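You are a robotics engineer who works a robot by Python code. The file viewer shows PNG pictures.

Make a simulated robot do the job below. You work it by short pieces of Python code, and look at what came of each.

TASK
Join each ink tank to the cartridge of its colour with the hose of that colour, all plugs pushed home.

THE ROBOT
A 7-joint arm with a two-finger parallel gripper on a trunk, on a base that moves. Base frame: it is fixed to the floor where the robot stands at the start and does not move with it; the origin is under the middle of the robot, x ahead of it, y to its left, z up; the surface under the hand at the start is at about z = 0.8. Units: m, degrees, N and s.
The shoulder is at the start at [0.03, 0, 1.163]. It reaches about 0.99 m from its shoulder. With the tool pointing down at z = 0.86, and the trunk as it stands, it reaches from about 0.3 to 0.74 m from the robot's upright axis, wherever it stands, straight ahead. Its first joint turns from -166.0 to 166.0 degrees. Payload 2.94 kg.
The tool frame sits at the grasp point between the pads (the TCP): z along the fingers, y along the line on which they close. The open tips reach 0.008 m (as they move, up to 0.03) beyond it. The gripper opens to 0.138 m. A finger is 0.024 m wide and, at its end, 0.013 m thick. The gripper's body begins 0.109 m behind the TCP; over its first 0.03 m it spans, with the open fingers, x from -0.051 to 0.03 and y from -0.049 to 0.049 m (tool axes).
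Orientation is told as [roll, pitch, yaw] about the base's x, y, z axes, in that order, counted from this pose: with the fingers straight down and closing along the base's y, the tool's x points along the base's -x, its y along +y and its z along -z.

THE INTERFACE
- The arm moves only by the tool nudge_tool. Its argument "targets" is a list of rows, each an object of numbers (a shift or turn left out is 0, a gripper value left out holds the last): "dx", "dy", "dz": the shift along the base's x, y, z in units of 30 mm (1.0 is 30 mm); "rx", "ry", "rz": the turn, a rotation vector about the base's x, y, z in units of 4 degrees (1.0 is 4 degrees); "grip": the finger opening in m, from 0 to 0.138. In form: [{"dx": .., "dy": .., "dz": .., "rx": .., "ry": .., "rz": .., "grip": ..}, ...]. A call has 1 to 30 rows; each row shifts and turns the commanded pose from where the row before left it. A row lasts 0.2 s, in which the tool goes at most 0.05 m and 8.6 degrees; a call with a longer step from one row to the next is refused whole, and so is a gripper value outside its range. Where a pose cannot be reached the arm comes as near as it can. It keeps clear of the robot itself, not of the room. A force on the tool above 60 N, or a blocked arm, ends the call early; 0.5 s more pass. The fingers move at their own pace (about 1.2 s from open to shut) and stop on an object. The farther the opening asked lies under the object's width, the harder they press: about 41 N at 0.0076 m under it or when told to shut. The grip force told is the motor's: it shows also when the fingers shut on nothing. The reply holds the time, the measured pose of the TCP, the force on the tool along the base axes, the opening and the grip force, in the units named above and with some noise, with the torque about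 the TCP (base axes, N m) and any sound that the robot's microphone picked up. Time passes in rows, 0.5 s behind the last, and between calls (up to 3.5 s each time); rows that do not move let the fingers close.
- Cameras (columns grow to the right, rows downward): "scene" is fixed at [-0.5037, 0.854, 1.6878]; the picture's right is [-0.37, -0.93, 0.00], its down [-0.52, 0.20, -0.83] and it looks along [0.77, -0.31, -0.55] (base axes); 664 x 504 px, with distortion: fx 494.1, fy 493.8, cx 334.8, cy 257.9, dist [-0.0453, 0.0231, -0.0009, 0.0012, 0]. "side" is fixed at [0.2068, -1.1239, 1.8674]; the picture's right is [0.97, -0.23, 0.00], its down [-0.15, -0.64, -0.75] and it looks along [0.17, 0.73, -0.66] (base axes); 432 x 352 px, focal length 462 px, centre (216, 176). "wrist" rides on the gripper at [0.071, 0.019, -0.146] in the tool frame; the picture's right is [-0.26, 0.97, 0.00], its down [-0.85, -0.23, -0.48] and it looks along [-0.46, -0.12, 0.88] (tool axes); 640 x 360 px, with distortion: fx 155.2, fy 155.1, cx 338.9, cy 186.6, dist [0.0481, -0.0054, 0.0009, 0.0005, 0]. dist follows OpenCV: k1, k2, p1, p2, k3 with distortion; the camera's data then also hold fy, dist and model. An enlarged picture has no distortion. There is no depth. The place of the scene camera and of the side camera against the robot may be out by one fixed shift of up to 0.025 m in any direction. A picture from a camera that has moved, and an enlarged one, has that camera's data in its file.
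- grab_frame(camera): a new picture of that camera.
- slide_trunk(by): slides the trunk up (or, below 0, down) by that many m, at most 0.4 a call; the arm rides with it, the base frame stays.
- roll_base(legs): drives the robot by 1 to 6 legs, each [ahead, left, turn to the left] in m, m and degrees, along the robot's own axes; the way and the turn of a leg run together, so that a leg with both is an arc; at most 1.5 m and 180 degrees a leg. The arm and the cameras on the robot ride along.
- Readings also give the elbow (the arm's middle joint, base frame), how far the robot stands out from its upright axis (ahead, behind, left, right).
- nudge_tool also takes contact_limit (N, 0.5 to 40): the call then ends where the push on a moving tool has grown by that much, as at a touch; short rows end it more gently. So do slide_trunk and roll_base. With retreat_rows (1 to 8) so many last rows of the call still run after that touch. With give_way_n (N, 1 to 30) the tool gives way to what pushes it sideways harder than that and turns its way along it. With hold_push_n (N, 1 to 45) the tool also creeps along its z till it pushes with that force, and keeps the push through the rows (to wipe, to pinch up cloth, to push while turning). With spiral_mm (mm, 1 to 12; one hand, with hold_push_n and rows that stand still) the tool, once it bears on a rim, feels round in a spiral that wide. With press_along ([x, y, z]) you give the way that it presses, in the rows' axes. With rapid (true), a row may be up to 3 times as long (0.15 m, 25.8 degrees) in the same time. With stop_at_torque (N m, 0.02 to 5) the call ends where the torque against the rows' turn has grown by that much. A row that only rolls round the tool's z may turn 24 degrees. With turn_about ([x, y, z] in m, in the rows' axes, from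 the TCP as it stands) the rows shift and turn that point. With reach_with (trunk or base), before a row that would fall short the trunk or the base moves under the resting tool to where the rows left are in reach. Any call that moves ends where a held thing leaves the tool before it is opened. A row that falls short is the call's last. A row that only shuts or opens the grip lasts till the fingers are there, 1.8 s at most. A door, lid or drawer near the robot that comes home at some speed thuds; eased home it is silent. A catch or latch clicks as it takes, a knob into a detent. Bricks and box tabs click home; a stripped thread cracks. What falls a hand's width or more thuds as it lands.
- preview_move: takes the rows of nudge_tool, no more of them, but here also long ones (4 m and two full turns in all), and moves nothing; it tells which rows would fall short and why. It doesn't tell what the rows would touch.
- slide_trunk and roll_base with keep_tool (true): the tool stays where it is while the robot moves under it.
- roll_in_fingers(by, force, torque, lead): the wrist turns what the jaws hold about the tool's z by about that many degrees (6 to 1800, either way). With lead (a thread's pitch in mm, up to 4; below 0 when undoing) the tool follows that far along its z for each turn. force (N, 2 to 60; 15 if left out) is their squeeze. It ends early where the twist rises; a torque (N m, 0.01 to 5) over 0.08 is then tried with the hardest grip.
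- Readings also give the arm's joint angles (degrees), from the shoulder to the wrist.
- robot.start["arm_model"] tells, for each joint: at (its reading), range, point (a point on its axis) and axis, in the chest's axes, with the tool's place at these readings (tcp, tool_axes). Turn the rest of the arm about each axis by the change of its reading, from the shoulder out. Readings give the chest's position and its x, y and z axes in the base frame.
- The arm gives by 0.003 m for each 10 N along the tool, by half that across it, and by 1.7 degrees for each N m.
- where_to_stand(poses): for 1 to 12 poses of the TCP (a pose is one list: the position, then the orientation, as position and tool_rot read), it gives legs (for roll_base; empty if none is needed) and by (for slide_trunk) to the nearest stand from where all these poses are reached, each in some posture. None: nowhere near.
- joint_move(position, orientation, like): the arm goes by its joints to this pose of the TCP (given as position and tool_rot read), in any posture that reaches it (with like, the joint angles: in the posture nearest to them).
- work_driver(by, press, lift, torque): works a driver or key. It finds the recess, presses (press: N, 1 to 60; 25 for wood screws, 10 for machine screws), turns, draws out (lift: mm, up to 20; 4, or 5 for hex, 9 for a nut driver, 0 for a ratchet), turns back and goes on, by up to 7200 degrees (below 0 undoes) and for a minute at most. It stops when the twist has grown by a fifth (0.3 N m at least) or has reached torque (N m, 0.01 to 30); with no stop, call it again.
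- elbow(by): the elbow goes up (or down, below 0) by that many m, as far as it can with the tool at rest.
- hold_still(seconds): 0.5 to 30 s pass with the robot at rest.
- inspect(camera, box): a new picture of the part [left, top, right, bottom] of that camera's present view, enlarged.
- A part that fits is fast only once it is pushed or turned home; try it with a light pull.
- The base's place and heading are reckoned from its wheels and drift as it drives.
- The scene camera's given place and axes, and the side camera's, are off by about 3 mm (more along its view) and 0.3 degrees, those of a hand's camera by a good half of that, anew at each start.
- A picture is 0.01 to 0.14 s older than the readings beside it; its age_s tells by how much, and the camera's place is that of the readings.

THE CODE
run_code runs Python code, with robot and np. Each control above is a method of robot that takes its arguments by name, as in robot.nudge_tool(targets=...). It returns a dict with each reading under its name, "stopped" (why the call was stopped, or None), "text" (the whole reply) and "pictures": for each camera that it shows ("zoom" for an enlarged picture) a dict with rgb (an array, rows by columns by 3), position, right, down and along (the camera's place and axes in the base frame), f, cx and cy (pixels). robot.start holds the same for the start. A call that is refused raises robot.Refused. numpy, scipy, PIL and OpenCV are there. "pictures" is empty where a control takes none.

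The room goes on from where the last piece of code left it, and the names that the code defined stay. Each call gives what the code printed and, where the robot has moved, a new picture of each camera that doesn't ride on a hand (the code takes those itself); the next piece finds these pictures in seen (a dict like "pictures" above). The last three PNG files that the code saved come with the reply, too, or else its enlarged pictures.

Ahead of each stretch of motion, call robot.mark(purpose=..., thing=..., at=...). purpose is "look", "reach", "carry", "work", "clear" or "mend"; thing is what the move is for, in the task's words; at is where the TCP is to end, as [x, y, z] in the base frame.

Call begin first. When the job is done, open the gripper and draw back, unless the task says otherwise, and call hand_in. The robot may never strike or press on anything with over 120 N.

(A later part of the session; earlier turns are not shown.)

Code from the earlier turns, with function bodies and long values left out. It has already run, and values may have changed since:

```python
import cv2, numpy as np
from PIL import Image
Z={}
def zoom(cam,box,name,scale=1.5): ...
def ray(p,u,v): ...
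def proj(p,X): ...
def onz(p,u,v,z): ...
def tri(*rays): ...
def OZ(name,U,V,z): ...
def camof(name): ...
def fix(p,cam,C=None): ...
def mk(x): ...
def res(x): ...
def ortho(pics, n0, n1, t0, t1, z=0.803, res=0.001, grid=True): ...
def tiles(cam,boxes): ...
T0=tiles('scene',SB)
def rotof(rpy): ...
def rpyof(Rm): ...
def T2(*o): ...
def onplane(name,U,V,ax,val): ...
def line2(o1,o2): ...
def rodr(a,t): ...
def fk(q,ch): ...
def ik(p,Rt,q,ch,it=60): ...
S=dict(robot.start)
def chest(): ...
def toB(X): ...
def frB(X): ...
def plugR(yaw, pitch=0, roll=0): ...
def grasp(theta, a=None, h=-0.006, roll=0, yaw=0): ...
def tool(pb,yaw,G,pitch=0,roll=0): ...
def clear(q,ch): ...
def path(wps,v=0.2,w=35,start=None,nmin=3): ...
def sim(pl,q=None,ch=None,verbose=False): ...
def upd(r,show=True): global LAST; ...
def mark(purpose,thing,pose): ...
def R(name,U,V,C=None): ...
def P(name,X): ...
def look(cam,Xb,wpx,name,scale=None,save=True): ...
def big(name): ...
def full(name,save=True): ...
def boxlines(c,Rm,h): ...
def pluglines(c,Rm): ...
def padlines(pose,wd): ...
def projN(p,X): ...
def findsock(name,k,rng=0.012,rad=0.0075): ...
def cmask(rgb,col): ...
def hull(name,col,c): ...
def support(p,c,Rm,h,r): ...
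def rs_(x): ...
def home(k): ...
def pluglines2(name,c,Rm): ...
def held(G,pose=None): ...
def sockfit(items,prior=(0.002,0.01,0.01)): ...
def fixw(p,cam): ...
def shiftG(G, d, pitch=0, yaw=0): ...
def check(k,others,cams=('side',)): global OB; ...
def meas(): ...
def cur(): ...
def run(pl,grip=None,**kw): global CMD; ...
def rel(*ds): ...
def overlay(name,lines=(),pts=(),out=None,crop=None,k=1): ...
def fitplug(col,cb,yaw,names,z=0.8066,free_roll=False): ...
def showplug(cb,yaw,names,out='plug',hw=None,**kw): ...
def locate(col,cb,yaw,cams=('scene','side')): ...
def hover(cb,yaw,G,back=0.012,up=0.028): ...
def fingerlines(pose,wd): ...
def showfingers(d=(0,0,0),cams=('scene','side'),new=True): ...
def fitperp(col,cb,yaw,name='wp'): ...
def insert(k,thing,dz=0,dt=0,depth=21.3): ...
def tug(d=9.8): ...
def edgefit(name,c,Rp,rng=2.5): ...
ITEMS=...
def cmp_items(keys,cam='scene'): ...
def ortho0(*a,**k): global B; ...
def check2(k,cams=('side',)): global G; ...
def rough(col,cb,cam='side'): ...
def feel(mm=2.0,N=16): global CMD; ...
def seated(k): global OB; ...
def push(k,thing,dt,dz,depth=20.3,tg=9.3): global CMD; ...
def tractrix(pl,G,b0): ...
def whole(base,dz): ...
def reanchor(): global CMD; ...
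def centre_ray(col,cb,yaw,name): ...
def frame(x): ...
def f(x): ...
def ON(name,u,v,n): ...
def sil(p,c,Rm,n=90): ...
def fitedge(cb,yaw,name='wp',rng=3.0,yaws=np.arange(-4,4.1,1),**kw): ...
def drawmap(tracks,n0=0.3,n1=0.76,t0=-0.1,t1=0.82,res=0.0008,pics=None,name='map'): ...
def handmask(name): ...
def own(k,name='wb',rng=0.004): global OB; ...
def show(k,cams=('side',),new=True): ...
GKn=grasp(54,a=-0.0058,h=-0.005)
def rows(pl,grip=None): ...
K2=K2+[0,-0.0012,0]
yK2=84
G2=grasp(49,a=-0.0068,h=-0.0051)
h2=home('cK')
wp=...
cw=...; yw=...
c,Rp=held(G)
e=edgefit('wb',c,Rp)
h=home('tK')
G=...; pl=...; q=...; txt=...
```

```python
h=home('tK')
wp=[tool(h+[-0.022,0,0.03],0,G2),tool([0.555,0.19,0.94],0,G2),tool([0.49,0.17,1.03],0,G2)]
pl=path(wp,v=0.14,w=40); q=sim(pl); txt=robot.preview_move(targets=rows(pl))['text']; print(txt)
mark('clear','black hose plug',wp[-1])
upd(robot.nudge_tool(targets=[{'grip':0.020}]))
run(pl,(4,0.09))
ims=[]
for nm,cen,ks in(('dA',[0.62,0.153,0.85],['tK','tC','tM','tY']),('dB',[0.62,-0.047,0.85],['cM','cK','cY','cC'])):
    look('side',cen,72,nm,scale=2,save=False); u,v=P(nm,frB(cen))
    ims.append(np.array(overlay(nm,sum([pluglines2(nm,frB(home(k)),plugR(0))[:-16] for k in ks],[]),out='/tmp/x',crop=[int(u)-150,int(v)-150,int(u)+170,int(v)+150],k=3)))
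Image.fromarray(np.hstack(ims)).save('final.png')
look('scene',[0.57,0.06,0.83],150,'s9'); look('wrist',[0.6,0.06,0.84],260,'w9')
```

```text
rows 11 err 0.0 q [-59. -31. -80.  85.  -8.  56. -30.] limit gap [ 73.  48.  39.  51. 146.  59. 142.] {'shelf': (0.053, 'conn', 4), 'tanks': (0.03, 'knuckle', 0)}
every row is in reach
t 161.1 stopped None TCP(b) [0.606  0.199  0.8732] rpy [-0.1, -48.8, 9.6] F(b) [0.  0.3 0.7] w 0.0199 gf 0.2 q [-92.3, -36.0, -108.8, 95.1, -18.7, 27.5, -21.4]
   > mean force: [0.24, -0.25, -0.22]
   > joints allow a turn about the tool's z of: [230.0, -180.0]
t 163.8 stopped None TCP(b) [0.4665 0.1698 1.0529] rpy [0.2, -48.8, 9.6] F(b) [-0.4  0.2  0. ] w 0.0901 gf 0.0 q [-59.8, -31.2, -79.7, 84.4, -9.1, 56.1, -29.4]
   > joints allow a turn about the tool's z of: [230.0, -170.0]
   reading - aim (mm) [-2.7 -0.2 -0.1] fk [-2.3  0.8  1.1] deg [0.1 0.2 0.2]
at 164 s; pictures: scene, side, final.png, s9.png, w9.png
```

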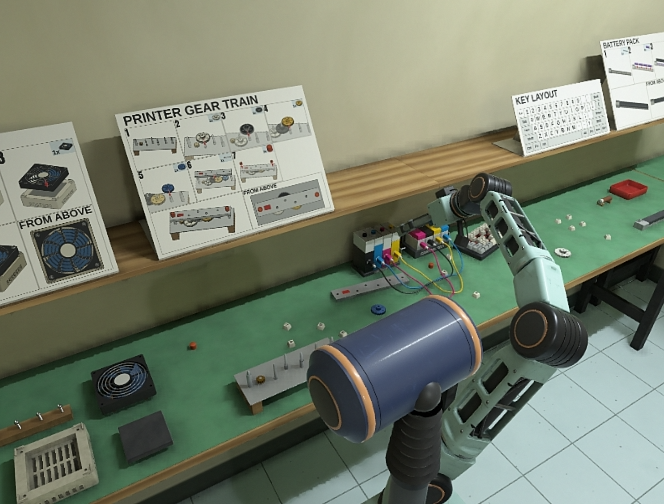

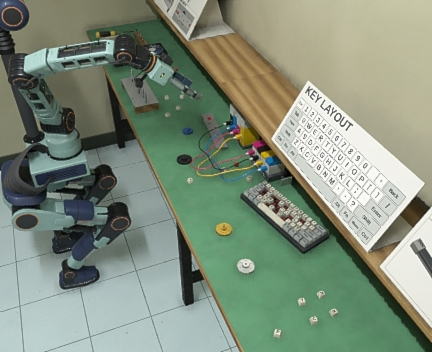

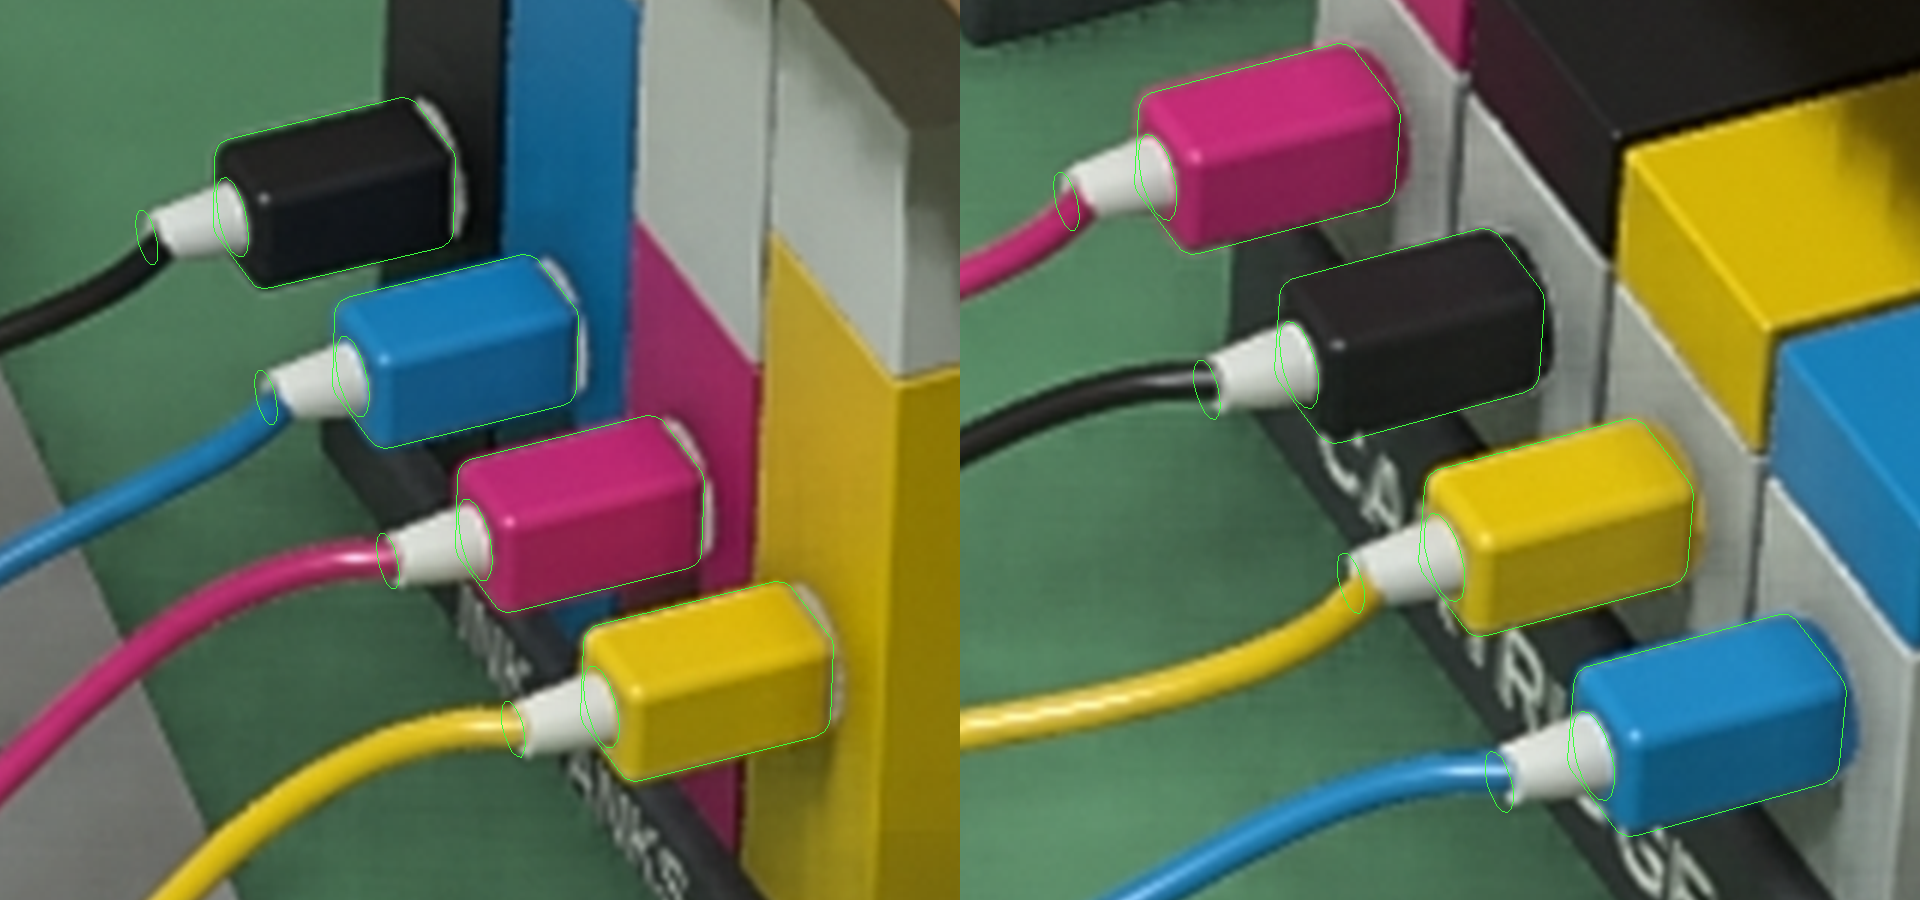

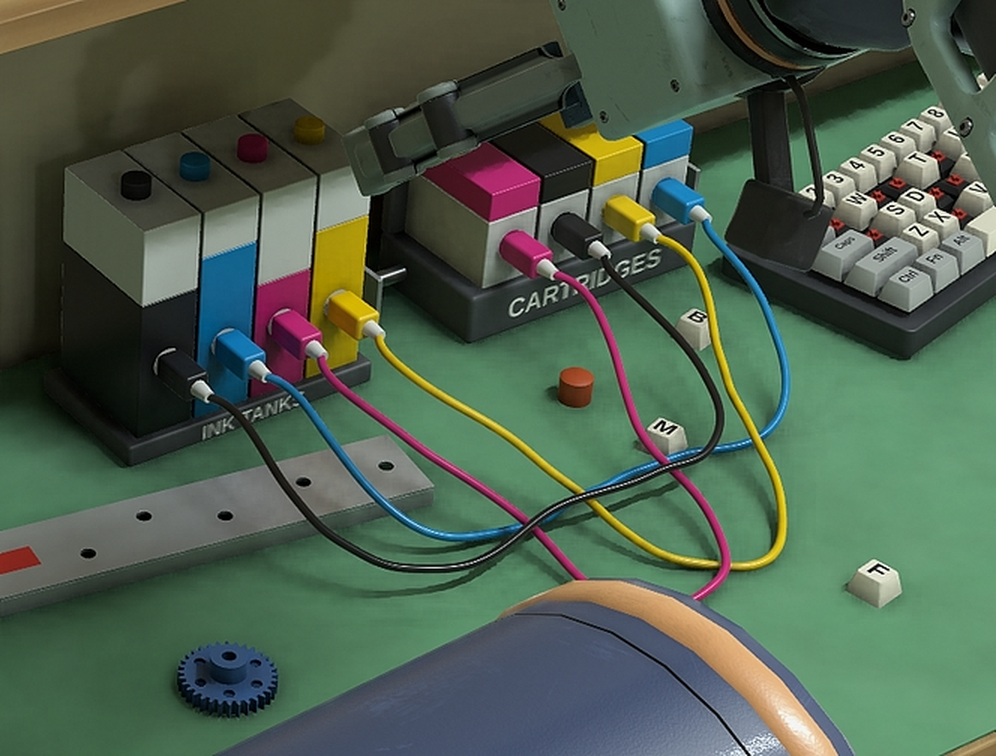

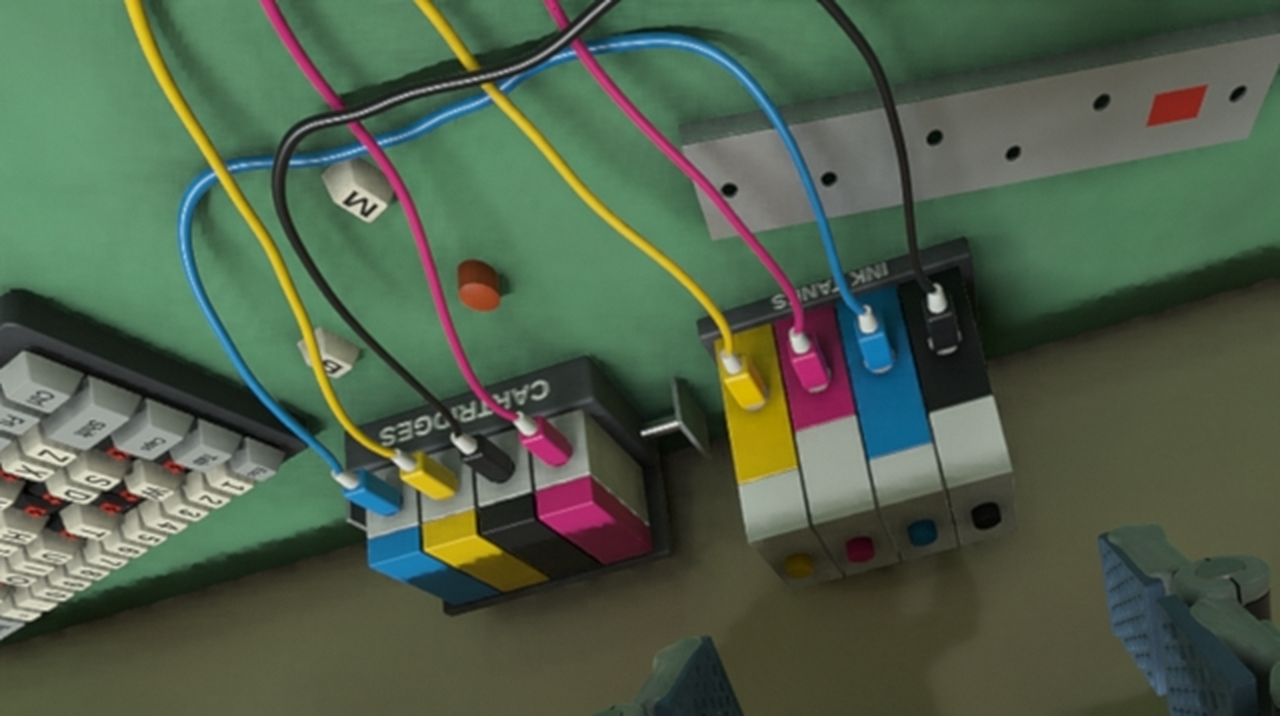

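```python
import shutil
ITEMS.update({'gB':(0.476,0.275),'gY':(0.41,-0.26),'gW':(0.411,-0.415),'gK':(0.41,0.115),'plate':(0.595,0.33)})
cmp_items(['M','B','F','cap','cap2','gB','plate']); Image.open('items.png').save('i1.png')
cmp_items(['Q','G','A','E','Y','C','gW']); Image.open('items.png').save('i2.png')
top=[];bot=[]
for k in('gK','gY'):
    n,t=ITEMS[k]; look('side',[n,t,0.81],72,'dtmp',save=False)
    for L,pp in((top,T0),(bot,[fix(Z['dtmp'],'side')])): L.append(ortho0(pp,n-0.04,n+0.04,t-0.04,t+0.04,z=0.807,res=0.00025,grid=False)[:320,:320])
im=np.vstack([np.hstack(top),np.hstack(bot)]); Image.fromarray((255*(im/255.)**0.6).astype(np.uint8)).save('i3.png')
import os; os.remove('items.png')
```

```text
at 164 s; pictures: i1.png, i2.png, i3.png
```

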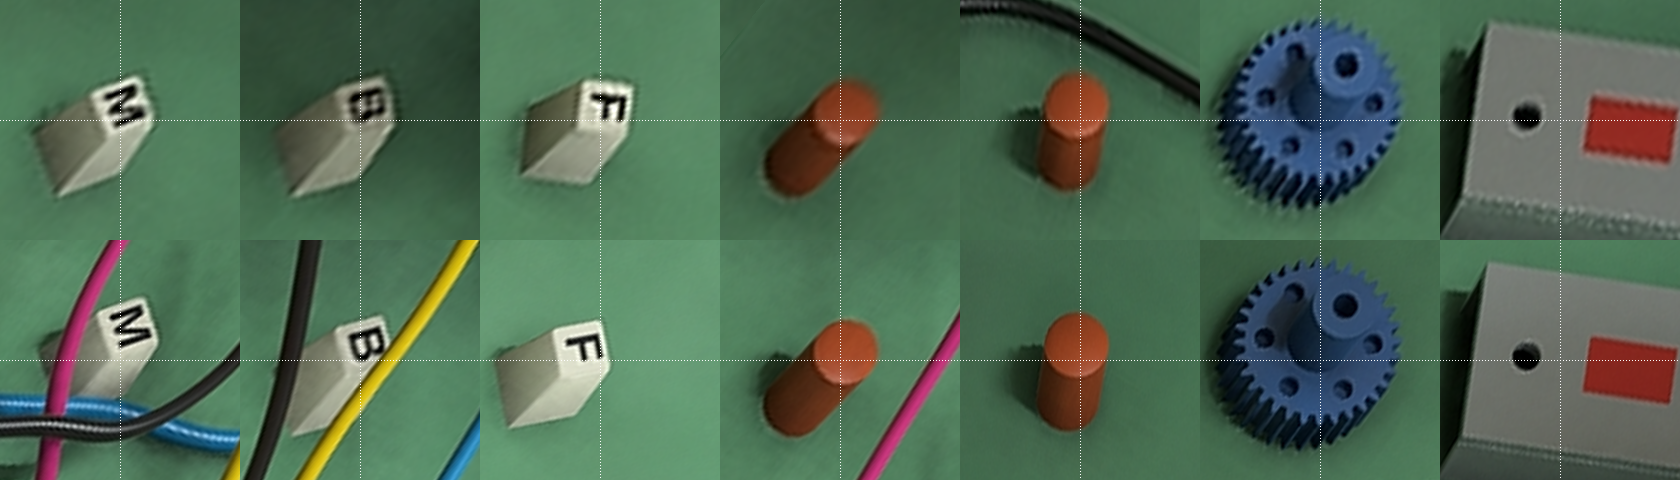

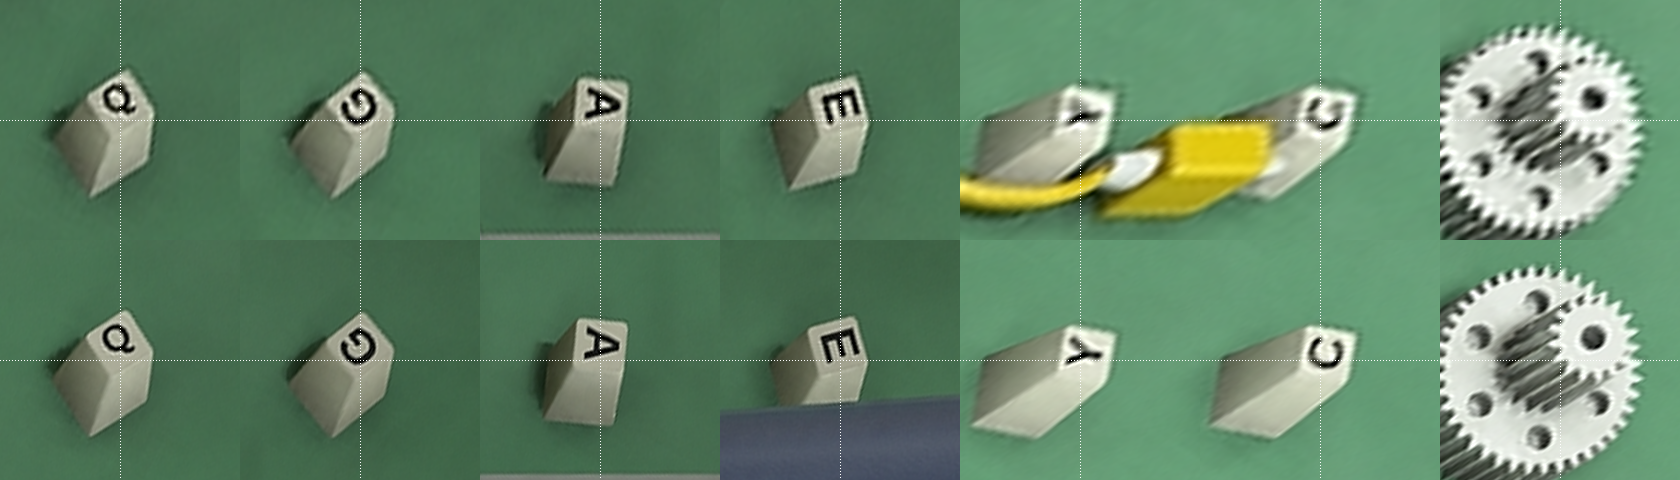

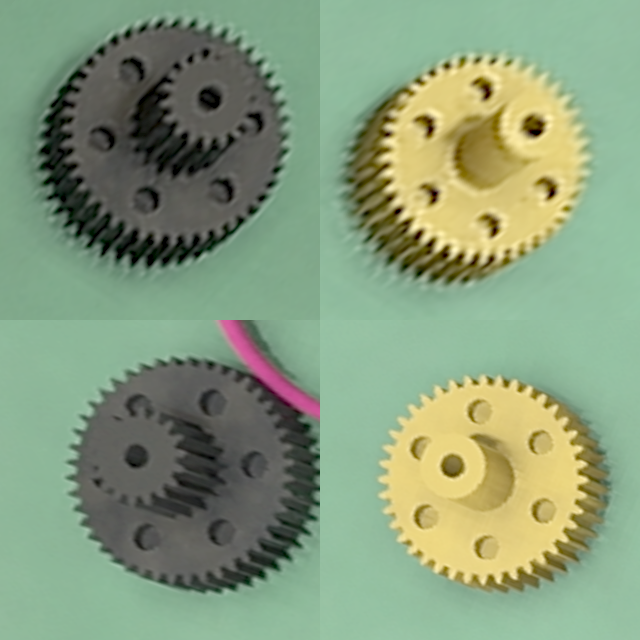

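Request:
hand_in()

```text
Handed in.
```

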